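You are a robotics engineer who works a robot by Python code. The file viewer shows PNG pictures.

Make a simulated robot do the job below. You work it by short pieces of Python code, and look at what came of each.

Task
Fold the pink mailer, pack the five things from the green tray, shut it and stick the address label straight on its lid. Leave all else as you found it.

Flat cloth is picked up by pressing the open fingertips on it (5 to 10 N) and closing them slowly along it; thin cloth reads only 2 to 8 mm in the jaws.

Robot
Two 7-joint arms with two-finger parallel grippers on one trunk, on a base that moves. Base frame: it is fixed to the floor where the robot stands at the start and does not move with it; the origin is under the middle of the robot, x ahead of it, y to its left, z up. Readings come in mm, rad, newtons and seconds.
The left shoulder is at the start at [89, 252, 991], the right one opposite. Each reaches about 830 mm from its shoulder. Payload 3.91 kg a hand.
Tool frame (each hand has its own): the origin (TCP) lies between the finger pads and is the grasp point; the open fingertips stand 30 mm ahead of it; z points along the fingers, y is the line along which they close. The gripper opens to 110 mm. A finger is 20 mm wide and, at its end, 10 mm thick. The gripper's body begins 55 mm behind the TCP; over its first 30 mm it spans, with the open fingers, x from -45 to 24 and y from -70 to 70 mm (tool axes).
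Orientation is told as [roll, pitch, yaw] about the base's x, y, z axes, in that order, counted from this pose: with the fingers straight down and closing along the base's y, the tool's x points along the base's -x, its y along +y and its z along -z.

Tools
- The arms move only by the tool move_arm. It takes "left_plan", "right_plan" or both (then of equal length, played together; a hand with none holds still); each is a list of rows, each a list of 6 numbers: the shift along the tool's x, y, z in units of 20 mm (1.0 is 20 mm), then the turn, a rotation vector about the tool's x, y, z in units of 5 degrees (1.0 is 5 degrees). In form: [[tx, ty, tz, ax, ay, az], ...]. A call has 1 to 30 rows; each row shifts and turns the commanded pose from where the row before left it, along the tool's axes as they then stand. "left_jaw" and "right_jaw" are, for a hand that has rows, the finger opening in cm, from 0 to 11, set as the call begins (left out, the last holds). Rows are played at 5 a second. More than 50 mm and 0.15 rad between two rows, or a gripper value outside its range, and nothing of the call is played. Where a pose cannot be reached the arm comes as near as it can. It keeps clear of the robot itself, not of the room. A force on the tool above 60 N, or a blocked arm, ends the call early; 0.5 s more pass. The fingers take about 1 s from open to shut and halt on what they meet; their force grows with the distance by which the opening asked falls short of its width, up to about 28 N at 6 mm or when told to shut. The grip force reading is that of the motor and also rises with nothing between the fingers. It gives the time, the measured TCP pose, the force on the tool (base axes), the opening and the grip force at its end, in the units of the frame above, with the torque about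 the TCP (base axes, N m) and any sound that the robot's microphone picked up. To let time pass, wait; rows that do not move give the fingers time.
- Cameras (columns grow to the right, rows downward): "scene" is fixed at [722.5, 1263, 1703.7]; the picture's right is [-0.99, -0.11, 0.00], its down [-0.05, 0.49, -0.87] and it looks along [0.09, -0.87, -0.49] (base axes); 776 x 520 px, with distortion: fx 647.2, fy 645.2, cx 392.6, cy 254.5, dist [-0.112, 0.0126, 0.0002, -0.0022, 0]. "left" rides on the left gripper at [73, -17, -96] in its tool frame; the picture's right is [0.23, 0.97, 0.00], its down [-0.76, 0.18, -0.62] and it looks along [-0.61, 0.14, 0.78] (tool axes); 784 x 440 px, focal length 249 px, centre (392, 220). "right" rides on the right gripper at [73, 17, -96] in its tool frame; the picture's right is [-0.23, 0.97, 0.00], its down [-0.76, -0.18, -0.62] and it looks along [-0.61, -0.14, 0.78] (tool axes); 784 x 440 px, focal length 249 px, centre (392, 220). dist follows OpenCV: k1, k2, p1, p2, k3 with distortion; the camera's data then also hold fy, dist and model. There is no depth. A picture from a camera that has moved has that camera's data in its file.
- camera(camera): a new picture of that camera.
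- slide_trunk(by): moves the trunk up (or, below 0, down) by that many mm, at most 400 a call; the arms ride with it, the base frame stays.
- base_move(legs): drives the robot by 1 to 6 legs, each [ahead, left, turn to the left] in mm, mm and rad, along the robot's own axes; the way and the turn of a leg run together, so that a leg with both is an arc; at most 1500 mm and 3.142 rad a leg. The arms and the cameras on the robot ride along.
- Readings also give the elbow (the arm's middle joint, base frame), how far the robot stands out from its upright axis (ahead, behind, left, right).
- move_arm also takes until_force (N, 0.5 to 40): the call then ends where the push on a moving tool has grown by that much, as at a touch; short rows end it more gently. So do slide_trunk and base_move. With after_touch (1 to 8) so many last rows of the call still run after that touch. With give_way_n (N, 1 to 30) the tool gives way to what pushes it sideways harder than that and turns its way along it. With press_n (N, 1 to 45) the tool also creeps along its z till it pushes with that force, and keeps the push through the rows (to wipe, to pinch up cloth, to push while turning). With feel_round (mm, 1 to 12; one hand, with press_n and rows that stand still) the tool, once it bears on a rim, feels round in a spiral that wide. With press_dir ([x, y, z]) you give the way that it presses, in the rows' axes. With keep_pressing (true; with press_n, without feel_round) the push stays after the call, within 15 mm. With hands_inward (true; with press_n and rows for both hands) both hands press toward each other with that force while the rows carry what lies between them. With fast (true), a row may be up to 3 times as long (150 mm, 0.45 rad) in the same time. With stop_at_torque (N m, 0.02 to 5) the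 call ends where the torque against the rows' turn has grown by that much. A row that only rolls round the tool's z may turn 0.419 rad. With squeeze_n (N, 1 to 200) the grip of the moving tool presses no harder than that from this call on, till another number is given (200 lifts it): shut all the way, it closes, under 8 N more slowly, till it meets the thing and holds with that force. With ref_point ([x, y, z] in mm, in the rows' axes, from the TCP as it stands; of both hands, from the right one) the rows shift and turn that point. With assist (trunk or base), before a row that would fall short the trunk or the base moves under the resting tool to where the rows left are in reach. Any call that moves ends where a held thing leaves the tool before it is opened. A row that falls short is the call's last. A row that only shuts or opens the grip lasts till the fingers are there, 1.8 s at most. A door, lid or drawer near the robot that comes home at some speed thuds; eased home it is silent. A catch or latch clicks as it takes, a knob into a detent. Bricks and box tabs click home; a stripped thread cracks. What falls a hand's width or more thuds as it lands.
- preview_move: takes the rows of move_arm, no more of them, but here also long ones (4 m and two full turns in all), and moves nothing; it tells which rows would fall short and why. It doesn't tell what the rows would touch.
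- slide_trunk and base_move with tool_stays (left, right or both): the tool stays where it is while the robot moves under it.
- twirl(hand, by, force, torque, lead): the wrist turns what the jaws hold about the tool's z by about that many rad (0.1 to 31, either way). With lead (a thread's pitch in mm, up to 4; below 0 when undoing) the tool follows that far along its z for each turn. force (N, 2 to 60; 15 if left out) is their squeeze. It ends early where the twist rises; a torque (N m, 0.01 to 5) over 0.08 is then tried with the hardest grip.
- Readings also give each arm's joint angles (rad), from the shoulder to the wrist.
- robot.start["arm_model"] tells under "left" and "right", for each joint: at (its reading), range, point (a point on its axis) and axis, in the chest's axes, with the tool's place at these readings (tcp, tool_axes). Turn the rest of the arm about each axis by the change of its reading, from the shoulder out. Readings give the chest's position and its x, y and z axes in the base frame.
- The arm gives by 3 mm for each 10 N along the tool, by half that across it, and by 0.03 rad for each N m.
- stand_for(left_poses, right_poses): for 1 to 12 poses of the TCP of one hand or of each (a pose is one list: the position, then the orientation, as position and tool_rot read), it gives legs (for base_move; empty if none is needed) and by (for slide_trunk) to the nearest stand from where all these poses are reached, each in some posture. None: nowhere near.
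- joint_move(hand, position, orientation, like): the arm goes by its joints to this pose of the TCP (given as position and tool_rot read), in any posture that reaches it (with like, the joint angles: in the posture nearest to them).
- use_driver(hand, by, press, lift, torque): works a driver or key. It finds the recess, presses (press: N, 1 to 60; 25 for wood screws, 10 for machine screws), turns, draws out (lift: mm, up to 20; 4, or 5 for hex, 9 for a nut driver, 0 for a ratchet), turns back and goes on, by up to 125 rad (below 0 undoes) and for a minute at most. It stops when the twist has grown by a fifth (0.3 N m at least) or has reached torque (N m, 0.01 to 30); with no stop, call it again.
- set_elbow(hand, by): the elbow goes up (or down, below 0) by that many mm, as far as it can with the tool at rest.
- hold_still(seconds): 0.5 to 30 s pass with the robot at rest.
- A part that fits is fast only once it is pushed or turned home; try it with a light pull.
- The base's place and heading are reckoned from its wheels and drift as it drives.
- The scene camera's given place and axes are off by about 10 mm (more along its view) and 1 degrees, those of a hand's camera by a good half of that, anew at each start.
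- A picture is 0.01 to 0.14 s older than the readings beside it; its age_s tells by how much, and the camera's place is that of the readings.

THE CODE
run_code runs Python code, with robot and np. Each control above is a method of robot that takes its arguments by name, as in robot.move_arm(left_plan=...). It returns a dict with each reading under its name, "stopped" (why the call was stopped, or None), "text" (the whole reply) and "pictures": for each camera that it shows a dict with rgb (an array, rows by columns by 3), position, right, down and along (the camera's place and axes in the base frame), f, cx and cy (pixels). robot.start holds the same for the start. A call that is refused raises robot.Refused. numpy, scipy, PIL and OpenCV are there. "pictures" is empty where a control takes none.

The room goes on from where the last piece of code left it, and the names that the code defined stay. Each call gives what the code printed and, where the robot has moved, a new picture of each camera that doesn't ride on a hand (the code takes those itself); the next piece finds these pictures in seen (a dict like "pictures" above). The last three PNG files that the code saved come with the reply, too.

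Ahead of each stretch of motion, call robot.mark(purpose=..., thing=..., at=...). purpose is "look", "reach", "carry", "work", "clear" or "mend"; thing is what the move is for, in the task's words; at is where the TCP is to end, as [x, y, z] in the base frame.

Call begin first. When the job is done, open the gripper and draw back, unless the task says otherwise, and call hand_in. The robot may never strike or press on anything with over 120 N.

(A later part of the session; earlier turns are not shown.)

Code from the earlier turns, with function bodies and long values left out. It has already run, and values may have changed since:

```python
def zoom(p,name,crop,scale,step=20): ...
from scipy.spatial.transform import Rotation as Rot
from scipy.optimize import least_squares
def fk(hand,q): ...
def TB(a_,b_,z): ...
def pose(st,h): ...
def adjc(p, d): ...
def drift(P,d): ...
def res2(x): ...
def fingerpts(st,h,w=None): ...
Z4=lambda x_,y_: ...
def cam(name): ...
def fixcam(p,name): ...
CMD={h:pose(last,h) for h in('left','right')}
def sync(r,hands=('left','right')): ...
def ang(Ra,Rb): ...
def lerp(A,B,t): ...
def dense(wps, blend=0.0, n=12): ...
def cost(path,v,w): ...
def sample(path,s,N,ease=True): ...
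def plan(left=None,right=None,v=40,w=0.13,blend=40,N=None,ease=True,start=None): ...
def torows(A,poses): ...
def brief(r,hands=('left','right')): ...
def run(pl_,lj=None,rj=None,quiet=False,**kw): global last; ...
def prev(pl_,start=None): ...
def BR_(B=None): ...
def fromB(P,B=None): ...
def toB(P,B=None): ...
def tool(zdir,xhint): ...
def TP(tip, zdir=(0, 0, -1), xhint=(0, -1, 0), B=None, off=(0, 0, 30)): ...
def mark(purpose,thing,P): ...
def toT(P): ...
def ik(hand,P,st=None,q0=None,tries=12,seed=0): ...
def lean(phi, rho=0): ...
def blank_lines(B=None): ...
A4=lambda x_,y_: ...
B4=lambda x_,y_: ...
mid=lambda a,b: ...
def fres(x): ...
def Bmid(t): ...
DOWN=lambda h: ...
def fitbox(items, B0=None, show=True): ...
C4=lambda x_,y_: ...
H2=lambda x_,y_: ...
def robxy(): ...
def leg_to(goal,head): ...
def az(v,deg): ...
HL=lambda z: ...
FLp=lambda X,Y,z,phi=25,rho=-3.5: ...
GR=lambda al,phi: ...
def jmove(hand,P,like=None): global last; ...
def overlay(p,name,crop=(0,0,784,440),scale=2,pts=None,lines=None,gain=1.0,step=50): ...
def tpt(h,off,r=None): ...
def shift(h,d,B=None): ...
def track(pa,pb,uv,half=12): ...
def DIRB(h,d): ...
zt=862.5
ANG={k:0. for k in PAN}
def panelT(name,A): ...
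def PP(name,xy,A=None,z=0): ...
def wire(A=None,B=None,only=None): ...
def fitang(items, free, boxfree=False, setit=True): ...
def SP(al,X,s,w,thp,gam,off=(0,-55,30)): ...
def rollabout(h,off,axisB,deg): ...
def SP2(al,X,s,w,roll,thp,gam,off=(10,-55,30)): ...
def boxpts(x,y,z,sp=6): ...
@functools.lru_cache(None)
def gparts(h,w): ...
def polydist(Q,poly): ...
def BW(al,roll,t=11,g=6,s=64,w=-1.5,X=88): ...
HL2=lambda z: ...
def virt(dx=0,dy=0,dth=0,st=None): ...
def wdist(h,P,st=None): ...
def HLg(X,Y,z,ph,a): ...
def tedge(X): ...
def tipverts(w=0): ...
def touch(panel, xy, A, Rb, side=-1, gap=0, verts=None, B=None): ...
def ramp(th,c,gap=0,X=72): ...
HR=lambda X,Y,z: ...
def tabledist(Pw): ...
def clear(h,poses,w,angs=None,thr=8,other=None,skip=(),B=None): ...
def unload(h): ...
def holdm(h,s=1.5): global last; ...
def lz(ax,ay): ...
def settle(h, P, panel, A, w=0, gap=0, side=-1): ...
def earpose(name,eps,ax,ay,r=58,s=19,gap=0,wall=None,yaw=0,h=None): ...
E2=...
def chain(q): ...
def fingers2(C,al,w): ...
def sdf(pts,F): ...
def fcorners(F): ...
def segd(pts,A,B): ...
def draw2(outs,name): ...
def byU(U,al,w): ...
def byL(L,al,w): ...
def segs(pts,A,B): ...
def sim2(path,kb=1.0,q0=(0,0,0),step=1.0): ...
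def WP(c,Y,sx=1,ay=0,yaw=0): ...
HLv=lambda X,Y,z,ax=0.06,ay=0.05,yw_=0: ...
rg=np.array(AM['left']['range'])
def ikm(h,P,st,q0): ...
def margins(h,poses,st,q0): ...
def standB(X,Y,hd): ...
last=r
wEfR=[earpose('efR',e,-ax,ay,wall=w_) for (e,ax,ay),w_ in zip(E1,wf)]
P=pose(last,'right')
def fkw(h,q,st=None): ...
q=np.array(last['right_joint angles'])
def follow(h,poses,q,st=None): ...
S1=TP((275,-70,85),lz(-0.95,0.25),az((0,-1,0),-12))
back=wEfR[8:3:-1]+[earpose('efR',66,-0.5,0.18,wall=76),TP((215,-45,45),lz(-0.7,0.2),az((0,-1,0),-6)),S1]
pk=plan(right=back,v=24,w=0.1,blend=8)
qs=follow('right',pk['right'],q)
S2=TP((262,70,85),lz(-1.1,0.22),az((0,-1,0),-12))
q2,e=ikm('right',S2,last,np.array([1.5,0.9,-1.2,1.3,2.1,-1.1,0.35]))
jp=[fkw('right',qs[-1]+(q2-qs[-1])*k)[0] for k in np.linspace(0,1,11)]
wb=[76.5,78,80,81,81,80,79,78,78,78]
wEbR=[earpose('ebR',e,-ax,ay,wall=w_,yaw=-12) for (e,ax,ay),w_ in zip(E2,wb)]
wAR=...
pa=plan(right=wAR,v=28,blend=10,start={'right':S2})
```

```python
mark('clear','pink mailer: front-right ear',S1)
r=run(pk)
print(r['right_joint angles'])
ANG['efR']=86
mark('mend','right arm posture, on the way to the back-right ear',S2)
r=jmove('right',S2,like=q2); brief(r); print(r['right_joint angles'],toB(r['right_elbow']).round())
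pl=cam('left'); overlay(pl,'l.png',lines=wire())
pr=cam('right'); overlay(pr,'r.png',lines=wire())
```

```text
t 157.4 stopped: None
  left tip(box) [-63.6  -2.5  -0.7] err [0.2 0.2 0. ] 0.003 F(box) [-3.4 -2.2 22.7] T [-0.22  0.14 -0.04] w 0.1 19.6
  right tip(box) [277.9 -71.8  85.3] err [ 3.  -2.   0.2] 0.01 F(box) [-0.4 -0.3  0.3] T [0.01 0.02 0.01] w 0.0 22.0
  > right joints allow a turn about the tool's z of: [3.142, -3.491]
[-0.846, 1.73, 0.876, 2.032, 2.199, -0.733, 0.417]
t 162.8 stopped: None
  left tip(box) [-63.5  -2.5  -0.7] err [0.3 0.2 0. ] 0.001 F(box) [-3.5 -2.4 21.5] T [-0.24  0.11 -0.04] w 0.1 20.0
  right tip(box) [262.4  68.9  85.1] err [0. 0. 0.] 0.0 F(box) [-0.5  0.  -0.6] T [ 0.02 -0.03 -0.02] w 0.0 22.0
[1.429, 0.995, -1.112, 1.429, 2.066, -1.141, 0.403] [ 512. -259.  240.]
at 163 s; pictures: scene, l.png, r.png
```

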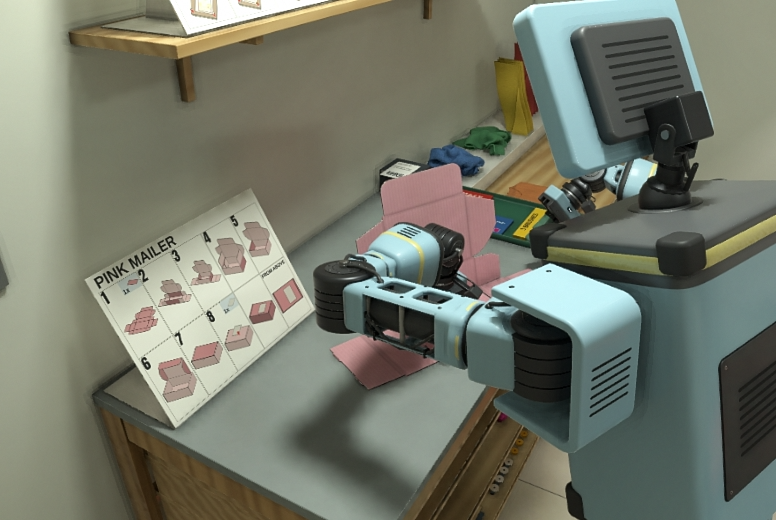

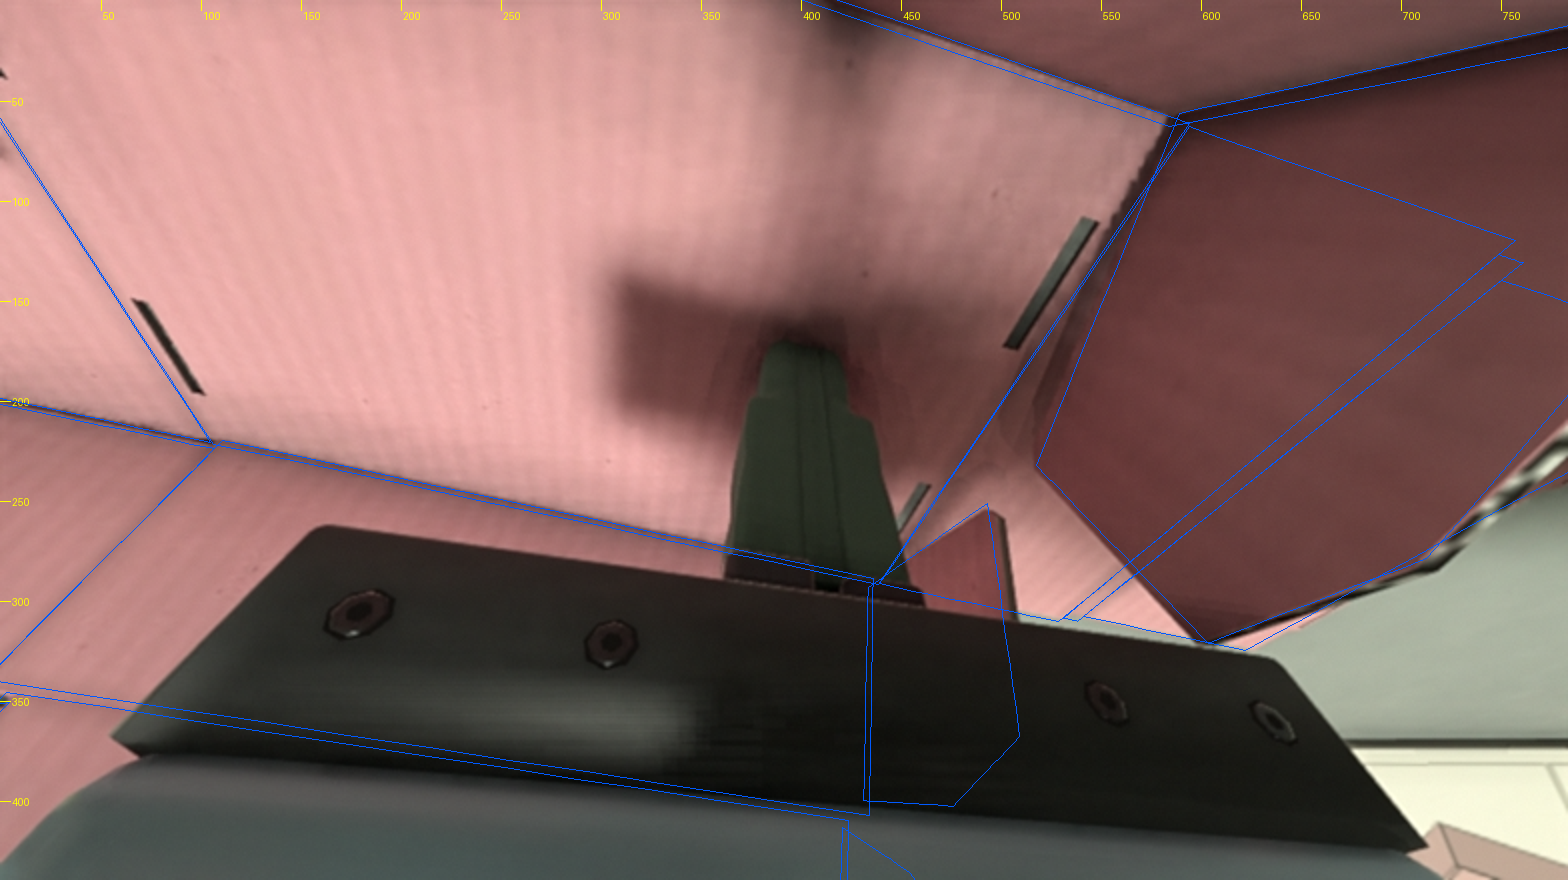

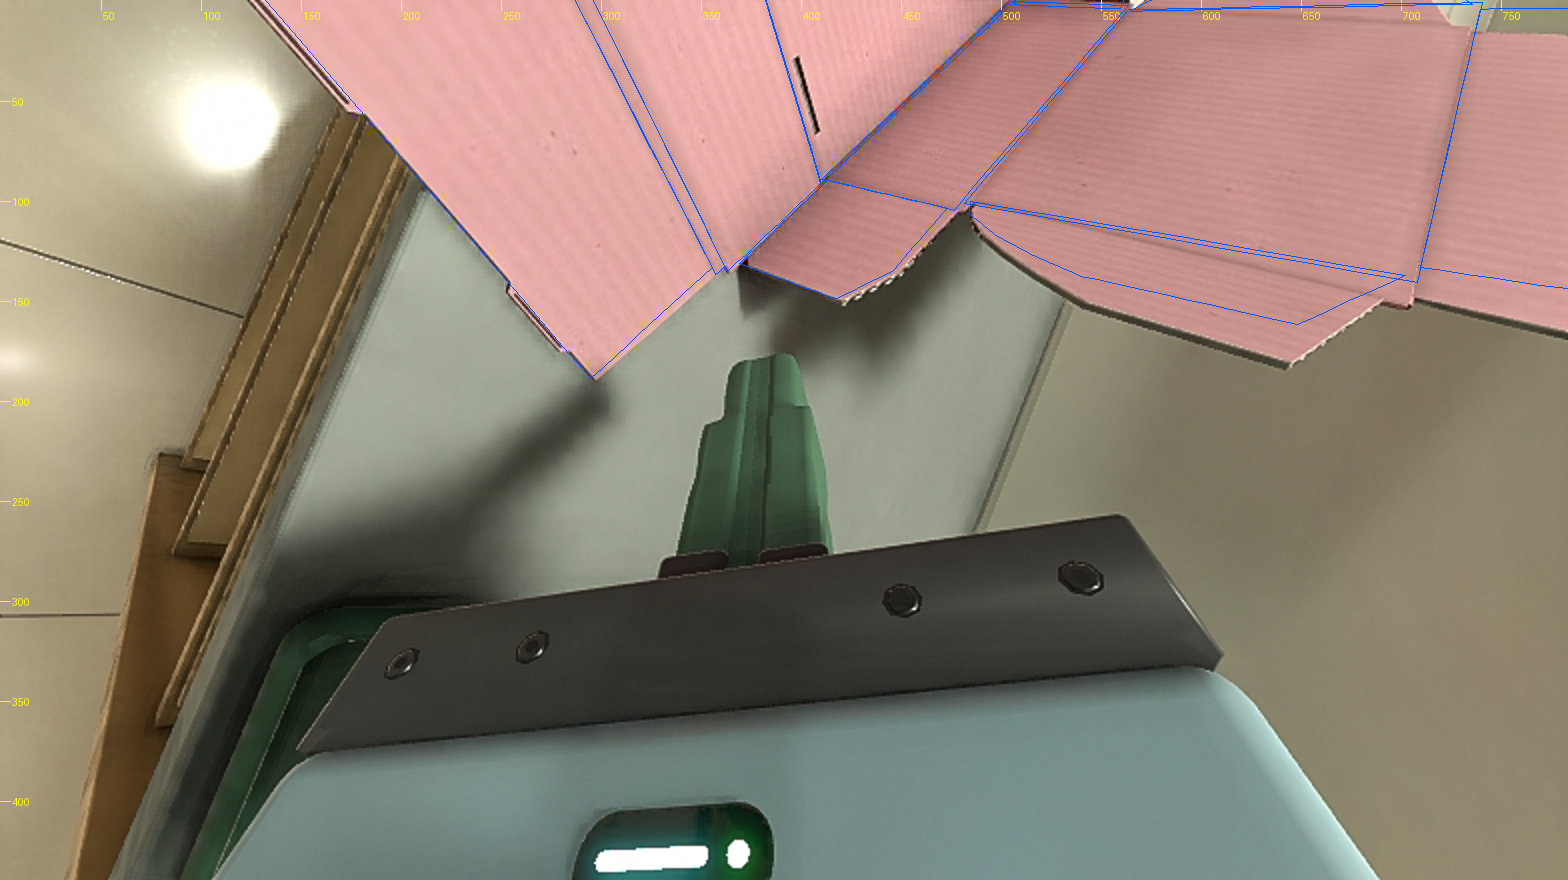

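```python
fitang([(pr,'lid',(111,311),H2(1412,303)),(pr,'dustR',(177.5,281),H2(1289,362)),(pr,'dustR',(177.5,226),H2(1087,301)),(pr,'ebR',(192.5,140),H2(841,299)),(pr,'back',(111,158),H2(971,206))],['back','lid','dustR'])
wb=[ANG['back']+d for d in(0,1,2,3,3,2,1,0,0,0)]
E3=[(0,1.1,0.22),(15,1.1,0.22),(32,1.05,0.22),(50,0.92,0.24),(70,0.72,0.26),(90,0.52,0.26),(110,0.42,0.22),(128,0.38,0.2),(143,0.36,0.22),(156,0.35,0.24)]
wEbR=[earpose('ebR',e,-ax,ay,wall=w_,yaw=-12,s=22) for (e,ax,ay),w_ in zip(E3,wb)]
wAR=[TP((240,105,42),lz(-1.1,0.22),az((0,-1,0),-12)),TP((222,118,26),lz(-1.1,0.22),az((0,-1,0),-12)),earpose('ebR',0,-1.1,0.22,gap=5,yaw=-12,s=22)]
pa=plan(right=wAR,v=28,blend=10); clear('right',pa['right'],0)
clear('right',wEbR,0,angs=[{'ebR':e[0],'back':w_} for e,w_ in zip(E3,wb)],other=('left',CMD['left'],0),skip=('ebR',))
pb=plan(right=wEbR,v=13,w=0.1,blend=4,start={'right':wAR[-1]}); prev({'right':pa['right']+pb['right']})
```

```text
{'back': 76.4, 'lid': 0.3, 'dustR': 15.6} res [-7.1 -0.8 -6.1 -2.  -5.9 -0.3 -2.3  0.1 -3.3 -1.1]
   right f+/ebR 5.0 [5-5]; f-tip/table 7.6 [5-5] | n 6
   right f-tip/outR 7.3 [1-1] | n 10
22 rows: every row is in reach
at 163 s; pictures: scene
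```

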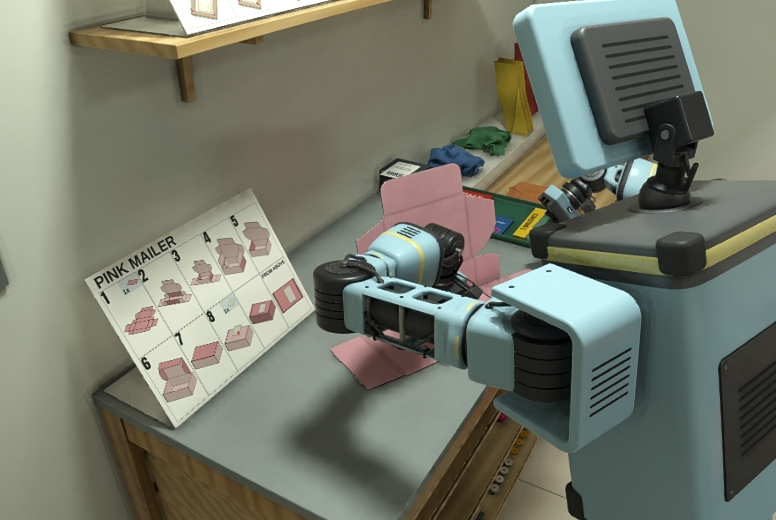

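```python
mark('work','pink mailer: back-right ear',wEbR[-1])
r=run({'right':pa['right']+pb['right']}); print(r['right_joint angles'])
F=holdm('right',2.5)
ANG['ebR']=156
pl=cam('left'); overlay(pl,'l.png',lines=wire())
pr=cam('right'); overlay(pr,'r.png',lines=wire())
```

```text
t 167.7 stopped: None
  left tip(box) [-63.5  -2.5  -0.7] err [0.3 0.2 0. ] 0.001 F(box) [-2.9 -1.4 21.7] T [-0.23  0.16 -0.06] w 0.1 19.7
  right tip(box) [70.4 50.3 19.8] err [-1.3  0.5 -0.8] 0.003 F(box) [ 0.3 -0.3 -0.2] T [ 0.04  0.02 -0.01] w 0.0 21.9
  > right joints allow a turn about the tool's z of: [1.745, -4.363]
[1.635, 0.579, -1.484, 1.684, 1.258, -1.127, 1.36]
170.2 [ 0.23 -0.46  0.61]
at 170 s; pictures: scene, l.png, r.png
```

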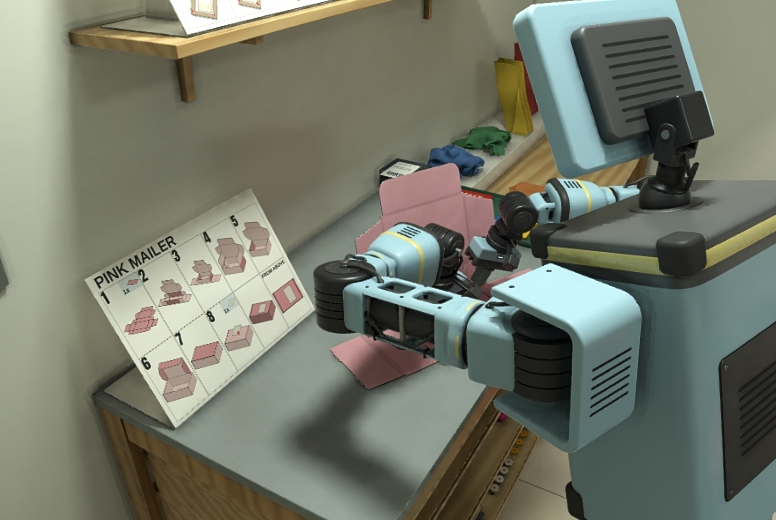

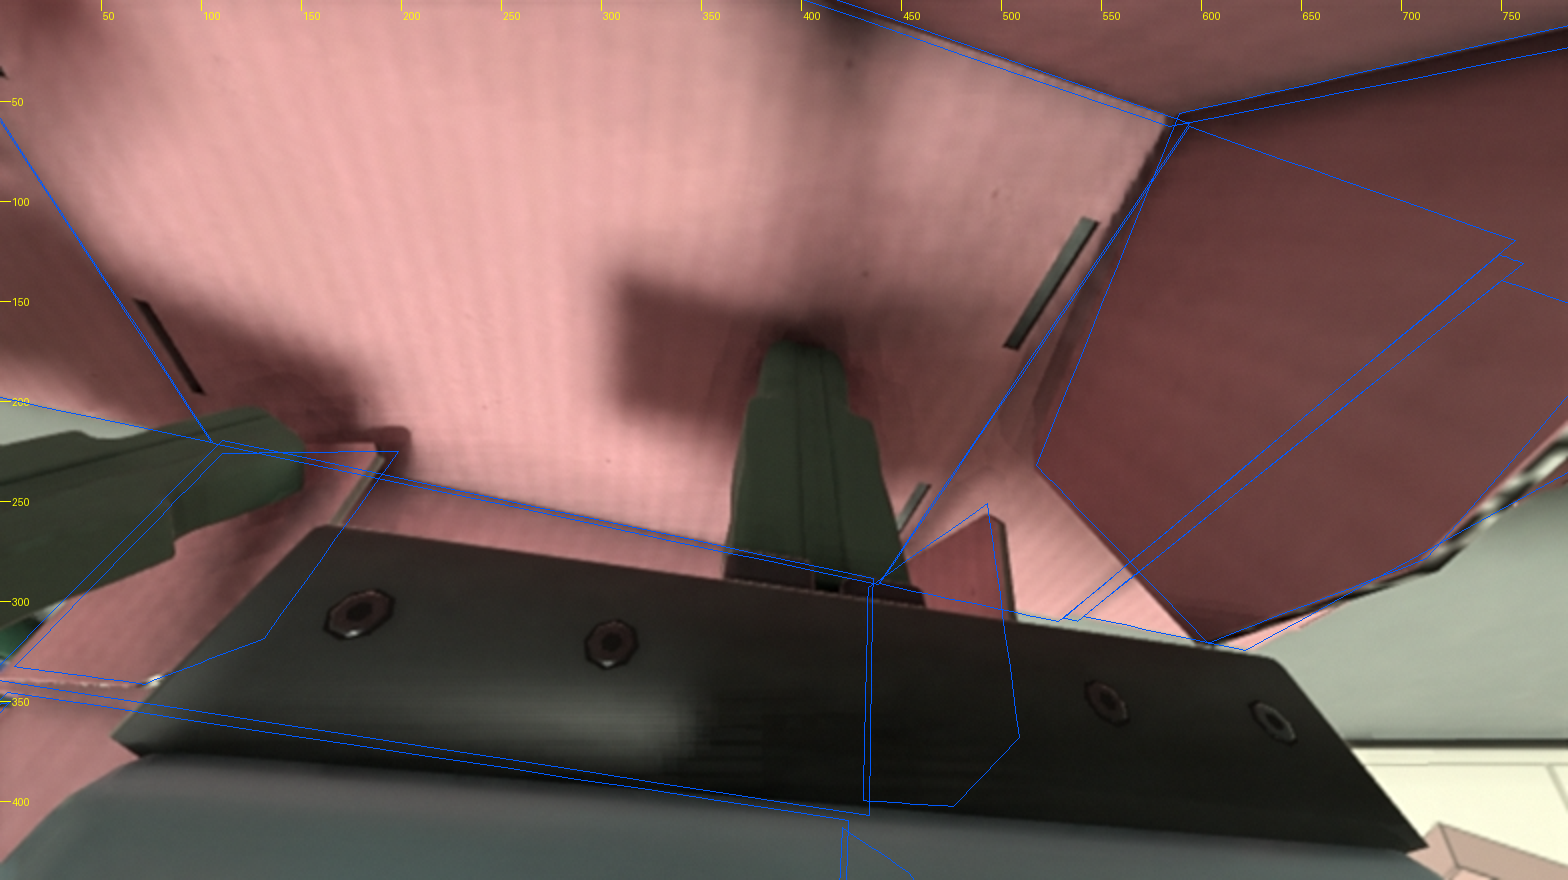

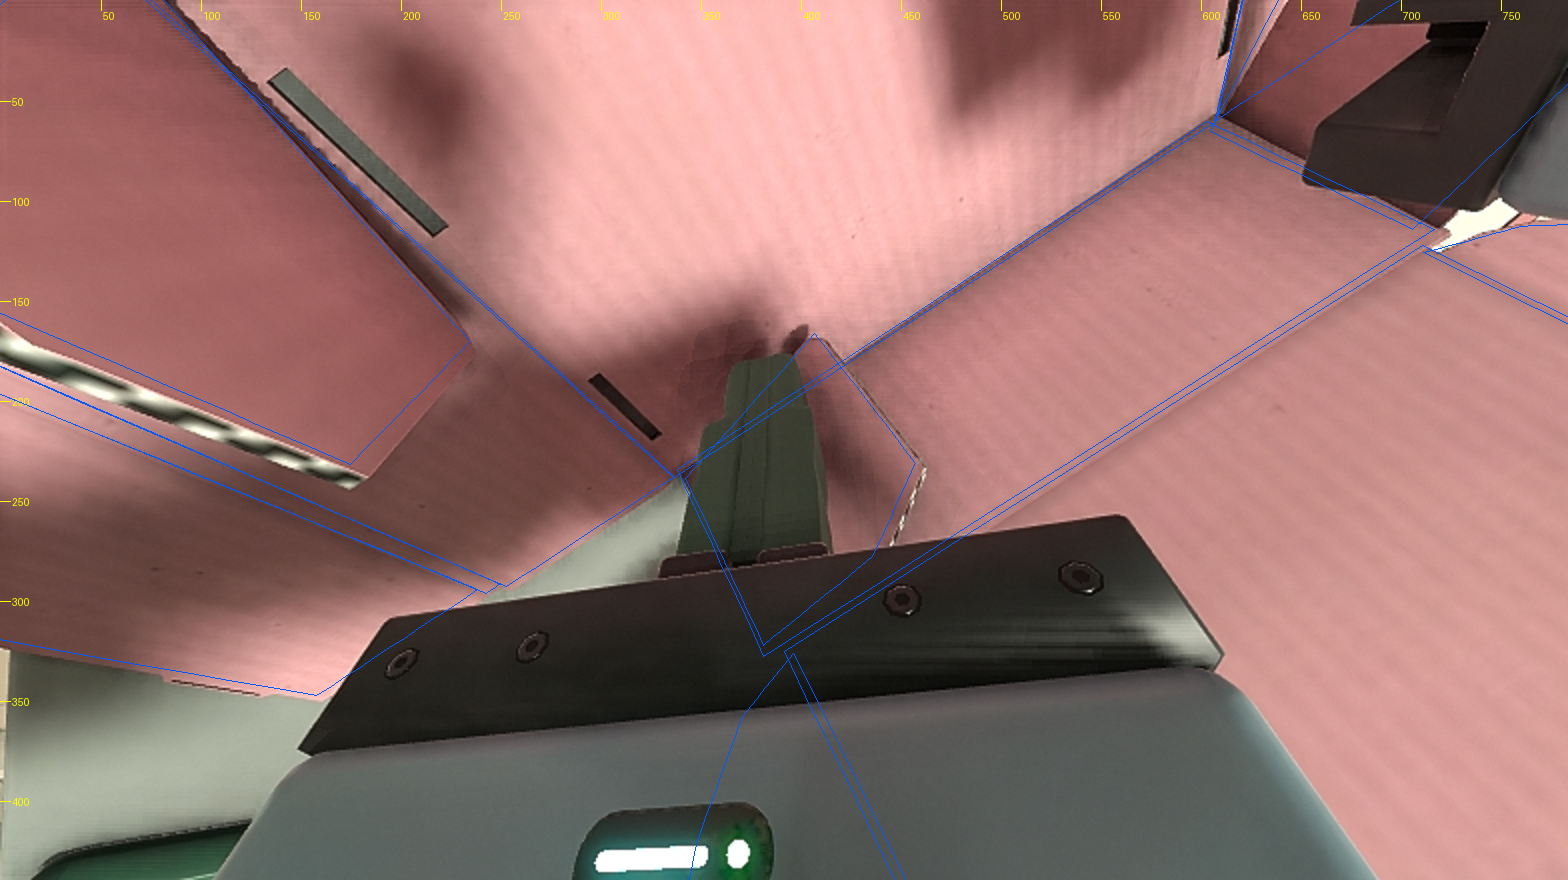

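```python
ANG['ebR']=86
backE=wEbR[8:3:-1]+[earpose('ebR',60,-0.85,0.22,yaw=-10,s=24,gap=1),TP((200,20,36),lz(-1.1,0.15),az((0,-1,0),-6))]
pk=plan(right=backE,v=20,w=0.1,blend=6); clear('right',pk['right'],0,skip=('ebR',))
Wpre=WP(byU((312,38),66,75),-52)
pk2=plan(right=[WP(byU((255,75),58,75),-25),Wpre],v=35,w=0.1,blend=30,start={'right':backE[-1]})
n=len(pk2['right']); clear('right',pk2['right'],np.minimum(75,22*np.arange(1,n+1)),thr=15)
prev({'right':pk['right']+pk2['right']})
pathW=[byU((262,-26),70,75),byU((250,22),70,75),byU((224,62),72,75),byU((192,87),74,75),byU((160,97),74,75),byL((163,33),72,75),byL((150,42),66,70),byL((124,42),48,62),byL((124,36),25,55),byL((124,32),8,42),byL((124,28),0,25),byL((124,26),0,10)]
YW=[-52,-52,-52,-50,-46,-42,-38,-28,-20,-15,-14,-14]
wW=[WP(c,y) for c,y in zip(pathW,YW)]
pin=plan(right=[WP(byU((302,-12),70,75),-52)]+wW,v=20,start={'right':Wpre},blend=8)
clear('right',pin['right'],75,thr=25,skip=('outR','stripR','inR','efR','ebR'),other=('left',CMD['left'],0))
print([np.round(x,2).tolist() for x in follow('right',pk['right']+pk2['right']+pin['right'],np.array(last['right_joint angles']))[::4]])
```

```text
right clear | n 10
   right f-tip/inR 9.8 [1-2]; f-tip/table 11.3 [2-2] | n 6
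16 rows: every row is in reach
   right f+tip/table 20.7 [5-6]; f-tip/table 6.1 [8-13]; f-/table 11.7 [10-14]; body/table 13.5 [10-13] | n 26
[[1.63, 0.61, -1.48, 1.72, 1.27, -1.13, 1.36], [1.54, 0.85, -1.4, 1.78, 1.45, -0.94, 1.11], [1.36, 0.98, -1.21, 1.65, 1.94, -0.95, 0.5], [1.18, 1.14, -1.08, 1.56, 2.3, -1.13, 0.04], [1.0, 1.14, -1.03, 1.32, 2.54, -1.3, -0.32], [0.94, 1.0, -1.05, 1.23, 2.54, -1.25, -0.41], [0.98, 1.09, -1.03, 1.49, 2.55, -1.14, -0.25], [1.04, 1.08, -1.03, 1.67, 2.54, -1.0, -0.1], [1.31, 0.99, -1.21, 1.82, 2.14, -0.86, 0.39], [1.62, 0.8, -1.44, 1.85, 1.63, -1.09, 0.97], [1.79, 0.55, -1.63, 1.75, 1.44, -1.44, 1.22]]
at 170 s; pictures: scene
```

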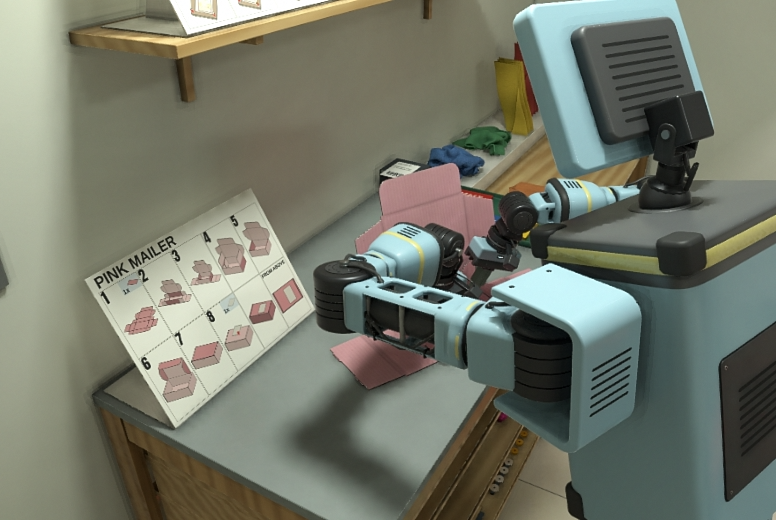

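```python
Wpre=WP(byU((312,30),67,75),-57)
pk2=plan(right=[WP(byU((255,78),58,75),-27),Wpre],v=35,w=0.1,blend=30,start={'right':backE[-1]})
mark('clear','pink mailer: back-right ear',backE[-1])
r=run(pk,quiet=True)
pr0=cam('right')
mark('reach','pink mailer: right side wall',Wpre)
r=run(pk2,rj=75); print(r['right_joint angles'])
overlay(pr0,'r0.png',lines=wire())
pl=cam('left'); overlay(pl,'l.png',lines=wire())
edge=[[TB(a_,0,zt-3) for a_ in(0,400)],[TB(a_,0,zt-103) for a_ in(0,400)]]
pr=cam('right'); overlay(pr,'r.png',lines=wire()+edge)
```

```text
t 174.2 stopped: None
  left tip(box) [-63.4  -2.4  -0.7] err [0.4 0.3 0. ] 0.001 F(box) [-2.4 -2.2 20.9] T [-0.27  0.1  -0.03] w 0.1 19.4
  right tip(box) [326.  -55.5  -4. ] err [-0.7  1.6  0.5] 0.002 F(box) [ 0.6 -0.7 -0.5] T [-0.01  0.01 -0.03] w 75.1 0.1
  > right joints allow a turn about the tool's z of: [3.491, -2.793]
[1.004, 1.147, -1.042, 1.325, 2.55, -1.297, -0.333]
at 174 s; pictures: scene, r0.png, l.png, r.png
```

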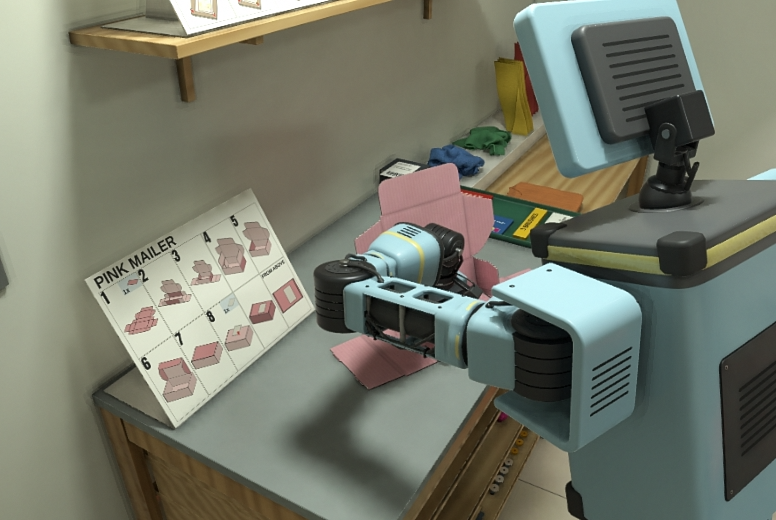

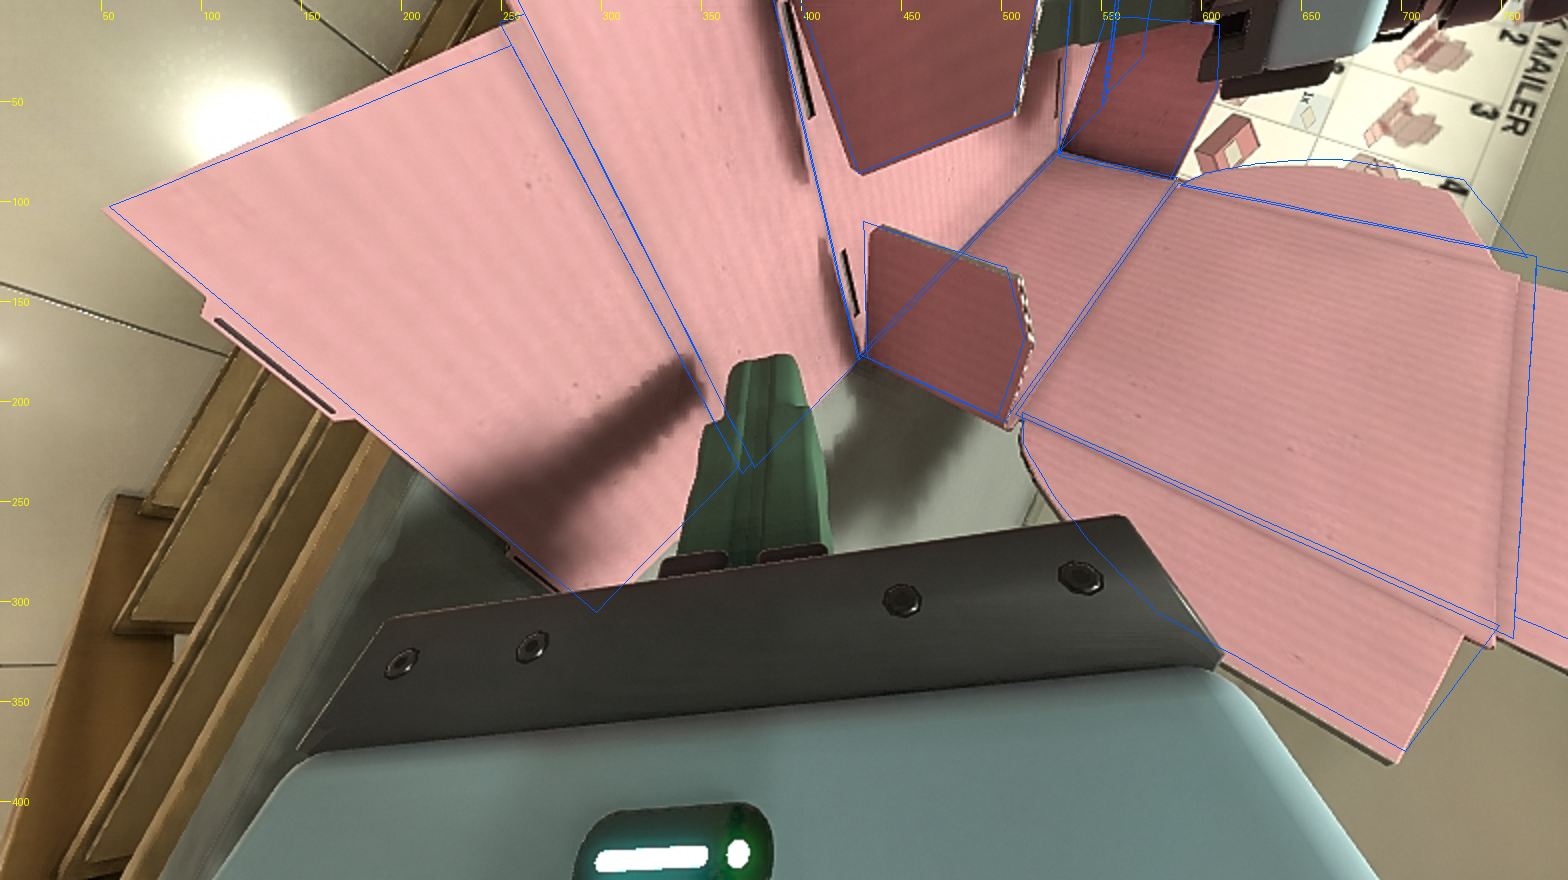

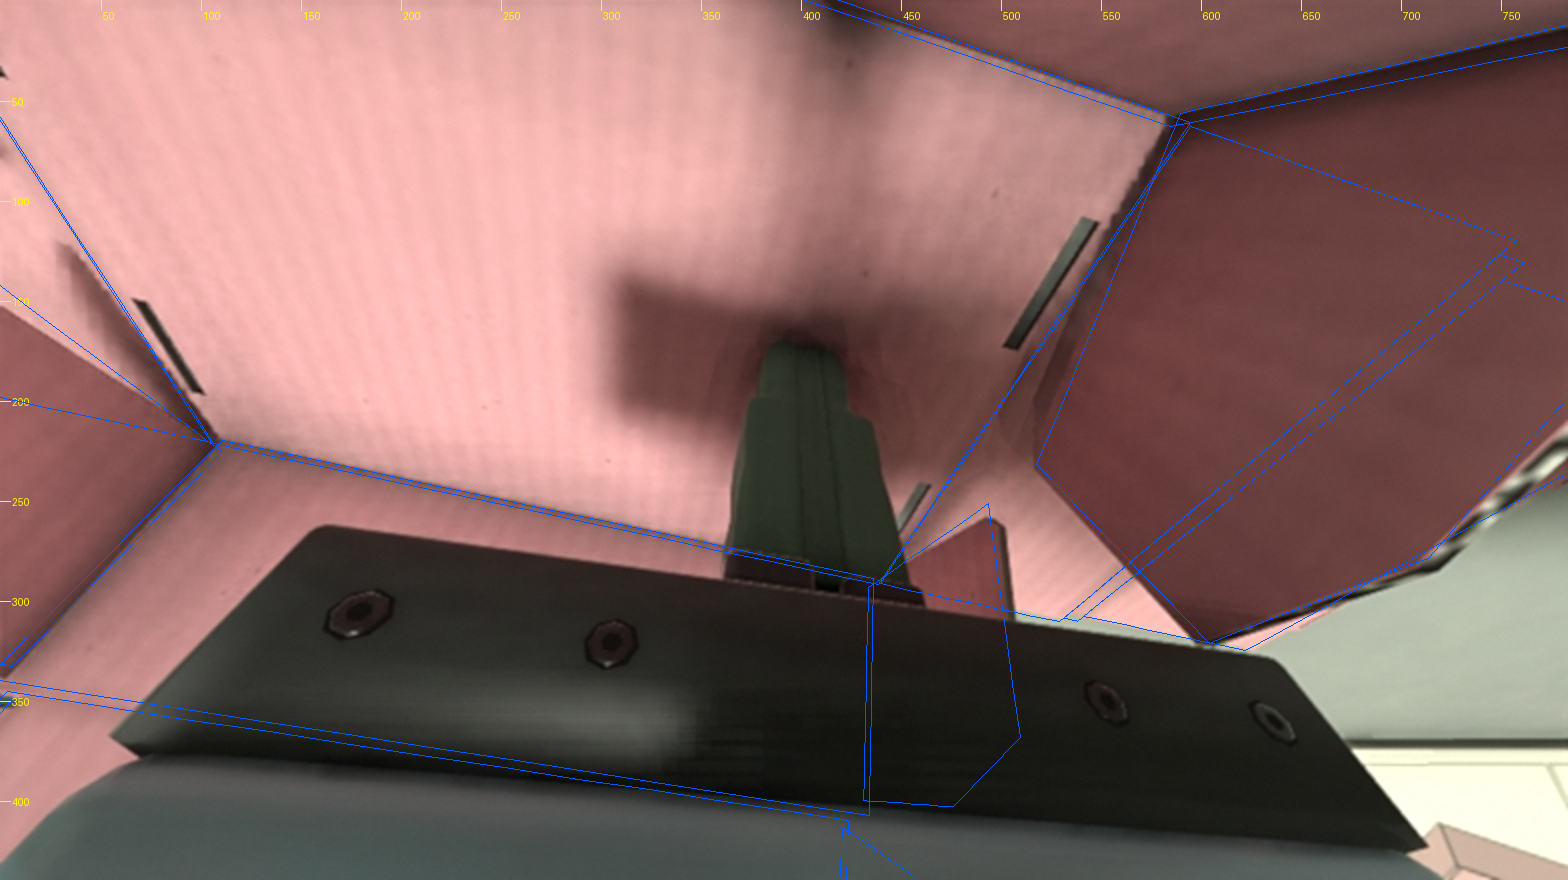

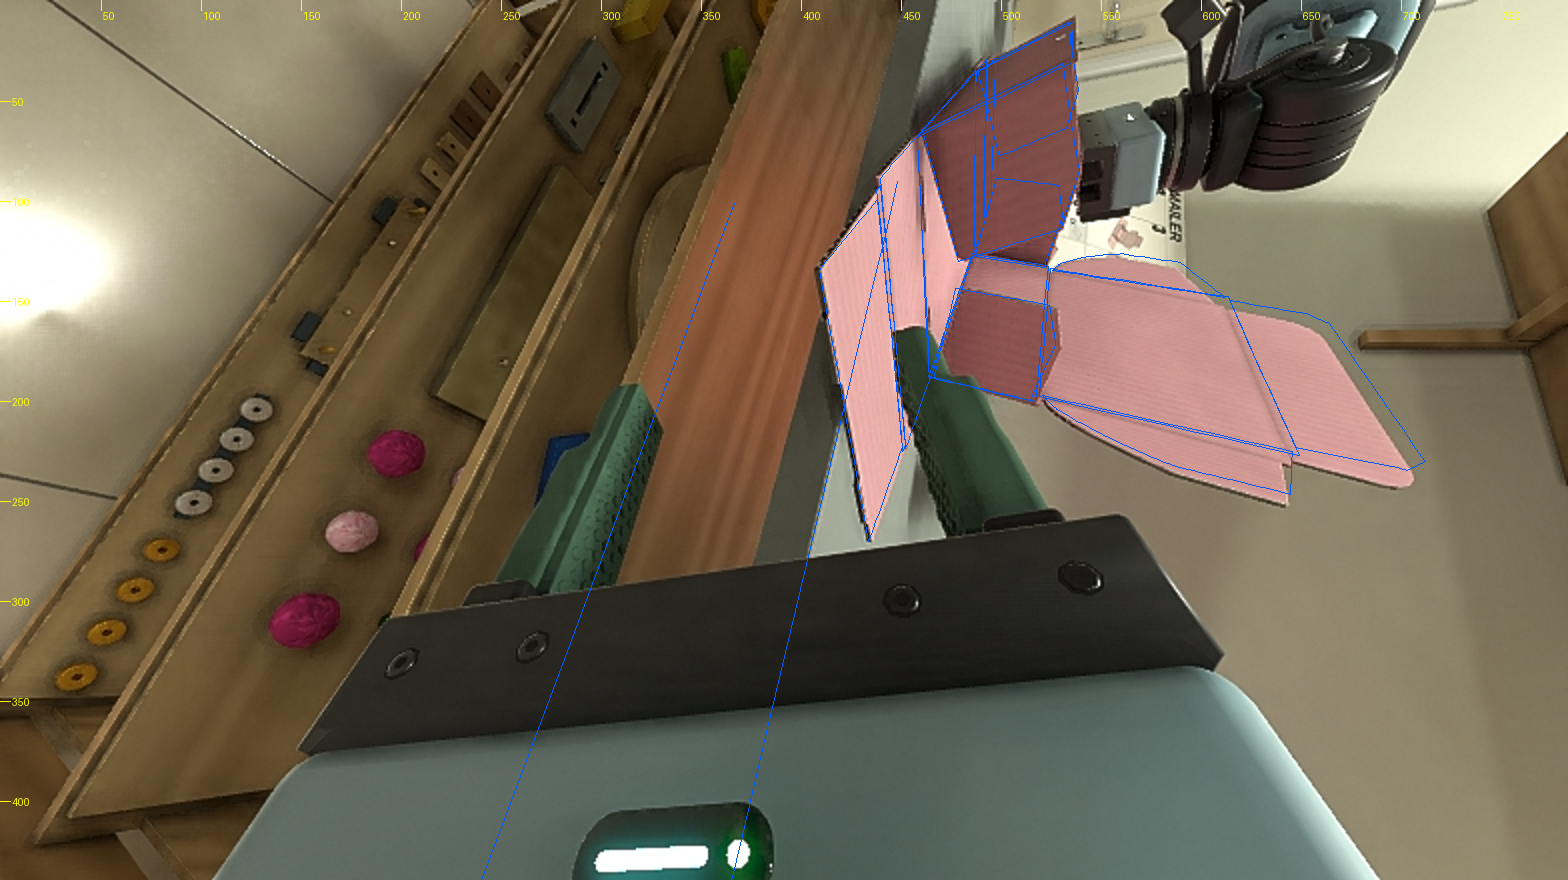

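```python
ANG.update(ebR=84,back=75)
pathW=[byU((262,-26),70,75),byU((251,24),70,75),byU((226,68),72,75),byU((194,89),74,75)]
YW=[-56,-56,-56,-53]
wW=[WP(c,y) for c,y in zip(pathW,YW)]
pin=plan(right=[WP(byU((300,-16),70,75),-56)]+wW,v=16,blend=10)
clear('right',pin['right'],75,thr=15,skip=('outR','stripR','inR')); prev(pin)
mark('work','pink mailer: right side wall',wW[-1])
r=run(pin)
pl=cam('left'); overlay(pl,'l.png',lines=wire())
ANG.update(outR=42,stripR=20,inR=18)
pr=cam('right'); overlay(pr,'r.png',lines=wire())
```

```text
right f-tip/table 10.6 [13-14] | n 15
15 rows: every row is in reach
t 177.5 stopped: None
  left tip(box) [-63.5  -2.4  -0.7] err [0.3 0.4 0. ] 0.001 F(box) [-3.8 -1.9 22.2] T [-0.27  0.11 -0.05] w 0.1 19.7
  right tip(box) [202.9 -53.9  54.6] err [-1.4 -0.9  1.8] 0.005 F(box) [ 1.2 -0.1 -0.8] T [ 0.03 -0.05  0.01] w 75.0 0.1
  > right joints allow a turn about the tool's z of: [3.316, -3.142]
at 177 s; pictures: scene, l.png, r.png
```

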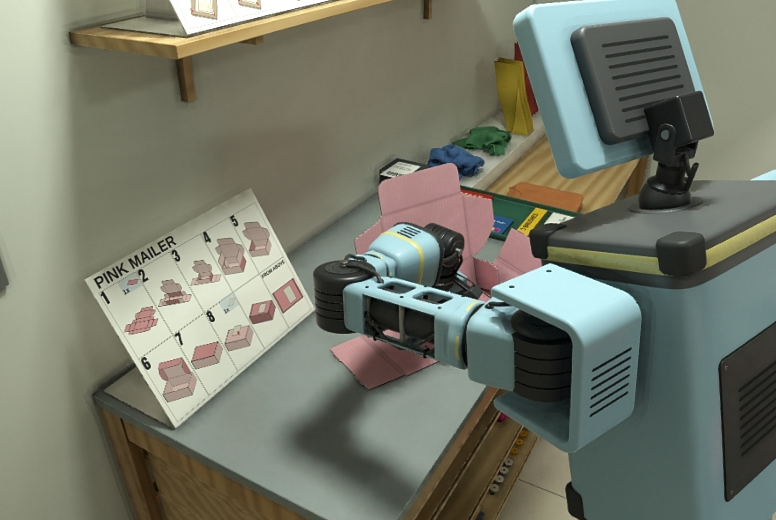

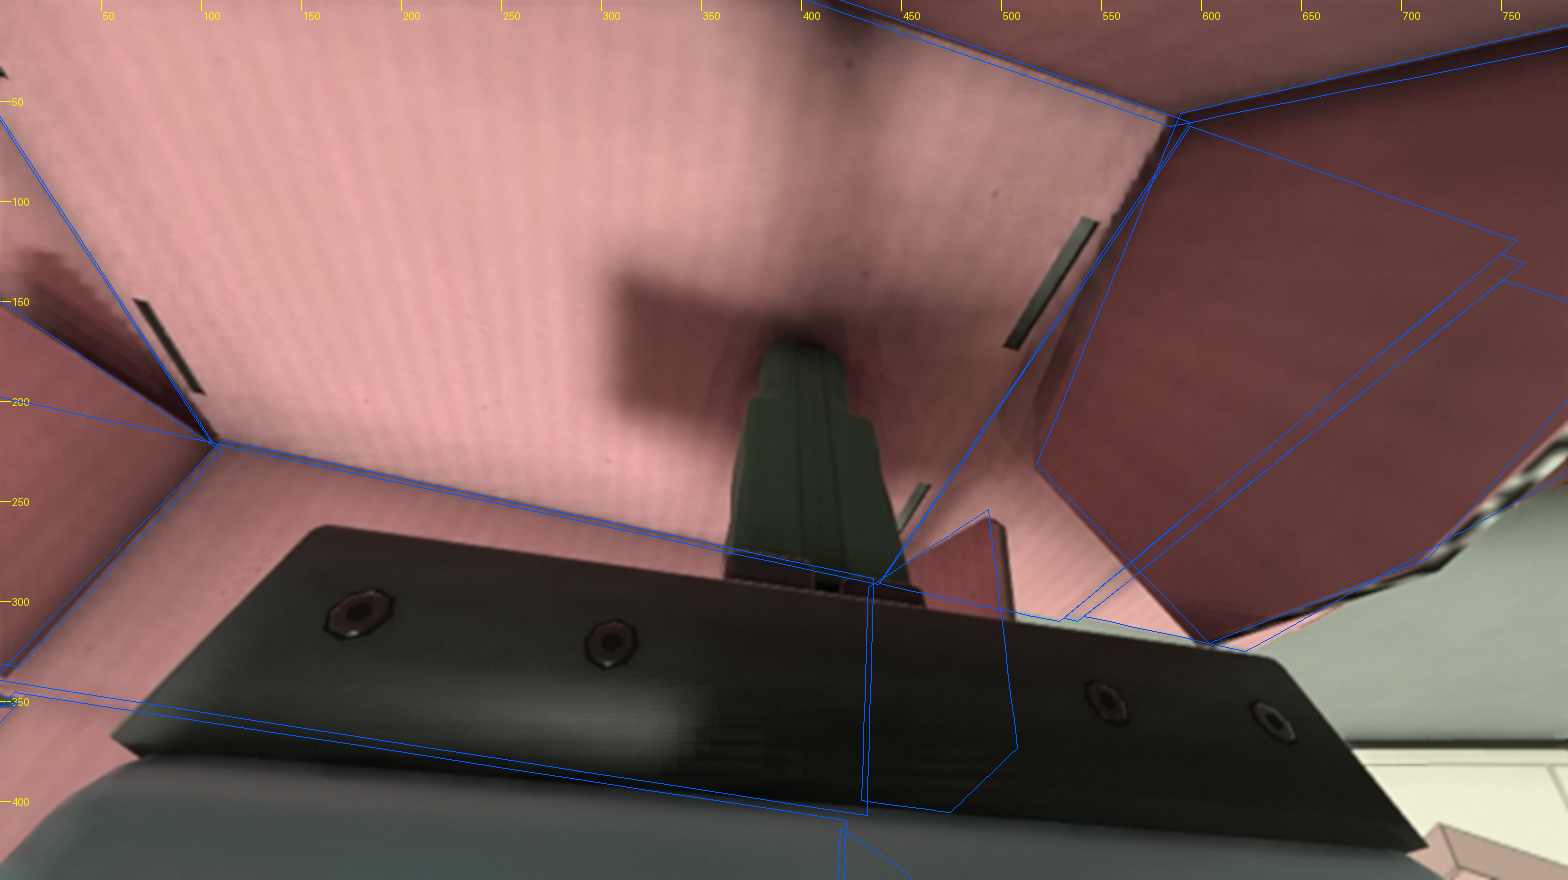

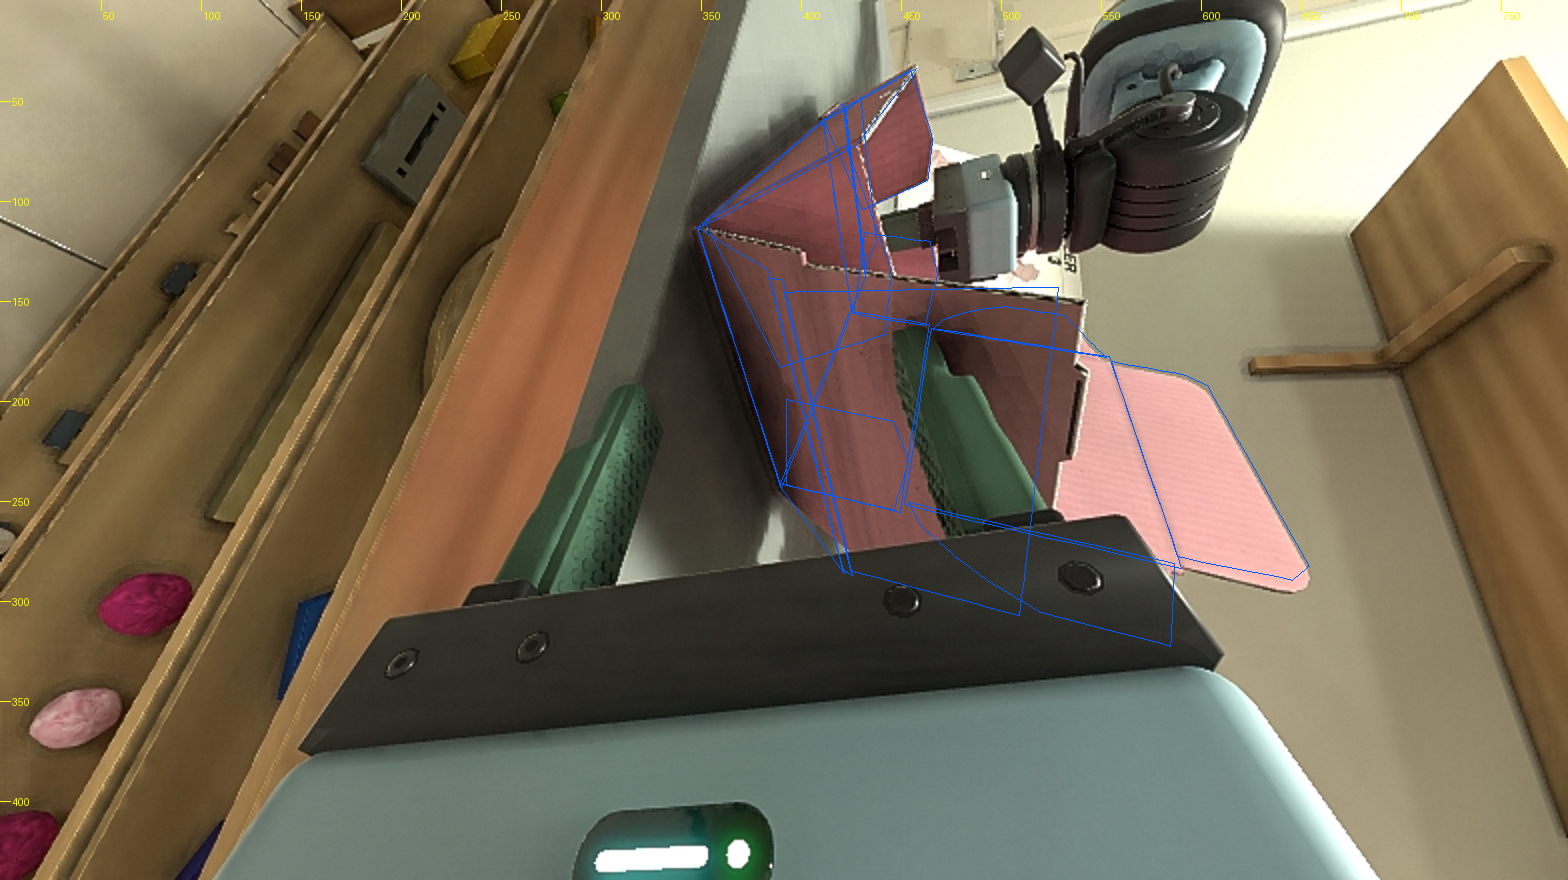

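```python
zoom(pr,'r.png',(330,90,570,260),5,10)
fitang([(pr,'outR',(199,-80,-1.5),H2(803,253)),(pr,'inR',(282,-75,-1.5),H2(1084,301)),(pr,'inR',(205.5,-76.5,-1.5),H2(822,268))],['outR','stripR','inR'],setit=False)
path2=[byU((194,89),74,75),byU((155,113),74,75),byU((122,121),70,75),byU((98,118),62,75),byL((123.3,42),45,75),byL((123.3,40),25,75)]
outs=[sim2(path2+[byL((123.3,38),10,60),byL((123.3,34),3,42)],kb,q0=(48,12,12)) for kb in(0.55,0.35,1)]; draw2(outs,'sim.png')
Y2=[-53,-47,-40,-33,-24,-18]
w2=[WP(c,y) for c,y in zip(path2,Y2)]
p2=plan(right=w2[1:],v=13,w=0.07,blend=10)
clear('right',p2['right'],75,thr=15,skip=('outR','stripR','inR'),other=('left',CMD['left'],0)); prev(p2)
```

```text
{'outR': 53.2, 'stripR': 9.5, 'inR': 0.6} res [ 0.4  0.  -1.4 -1.  -0.6 -1.4]
   right f-tip/table 13.6 [0-0]; f-tip/efR 0.0 [8-18]; f-/efR 7.6 [13-18] | n 19
19 rows: every row is in reach
at 177 s; pictures: scene, r.png, sim.png
```

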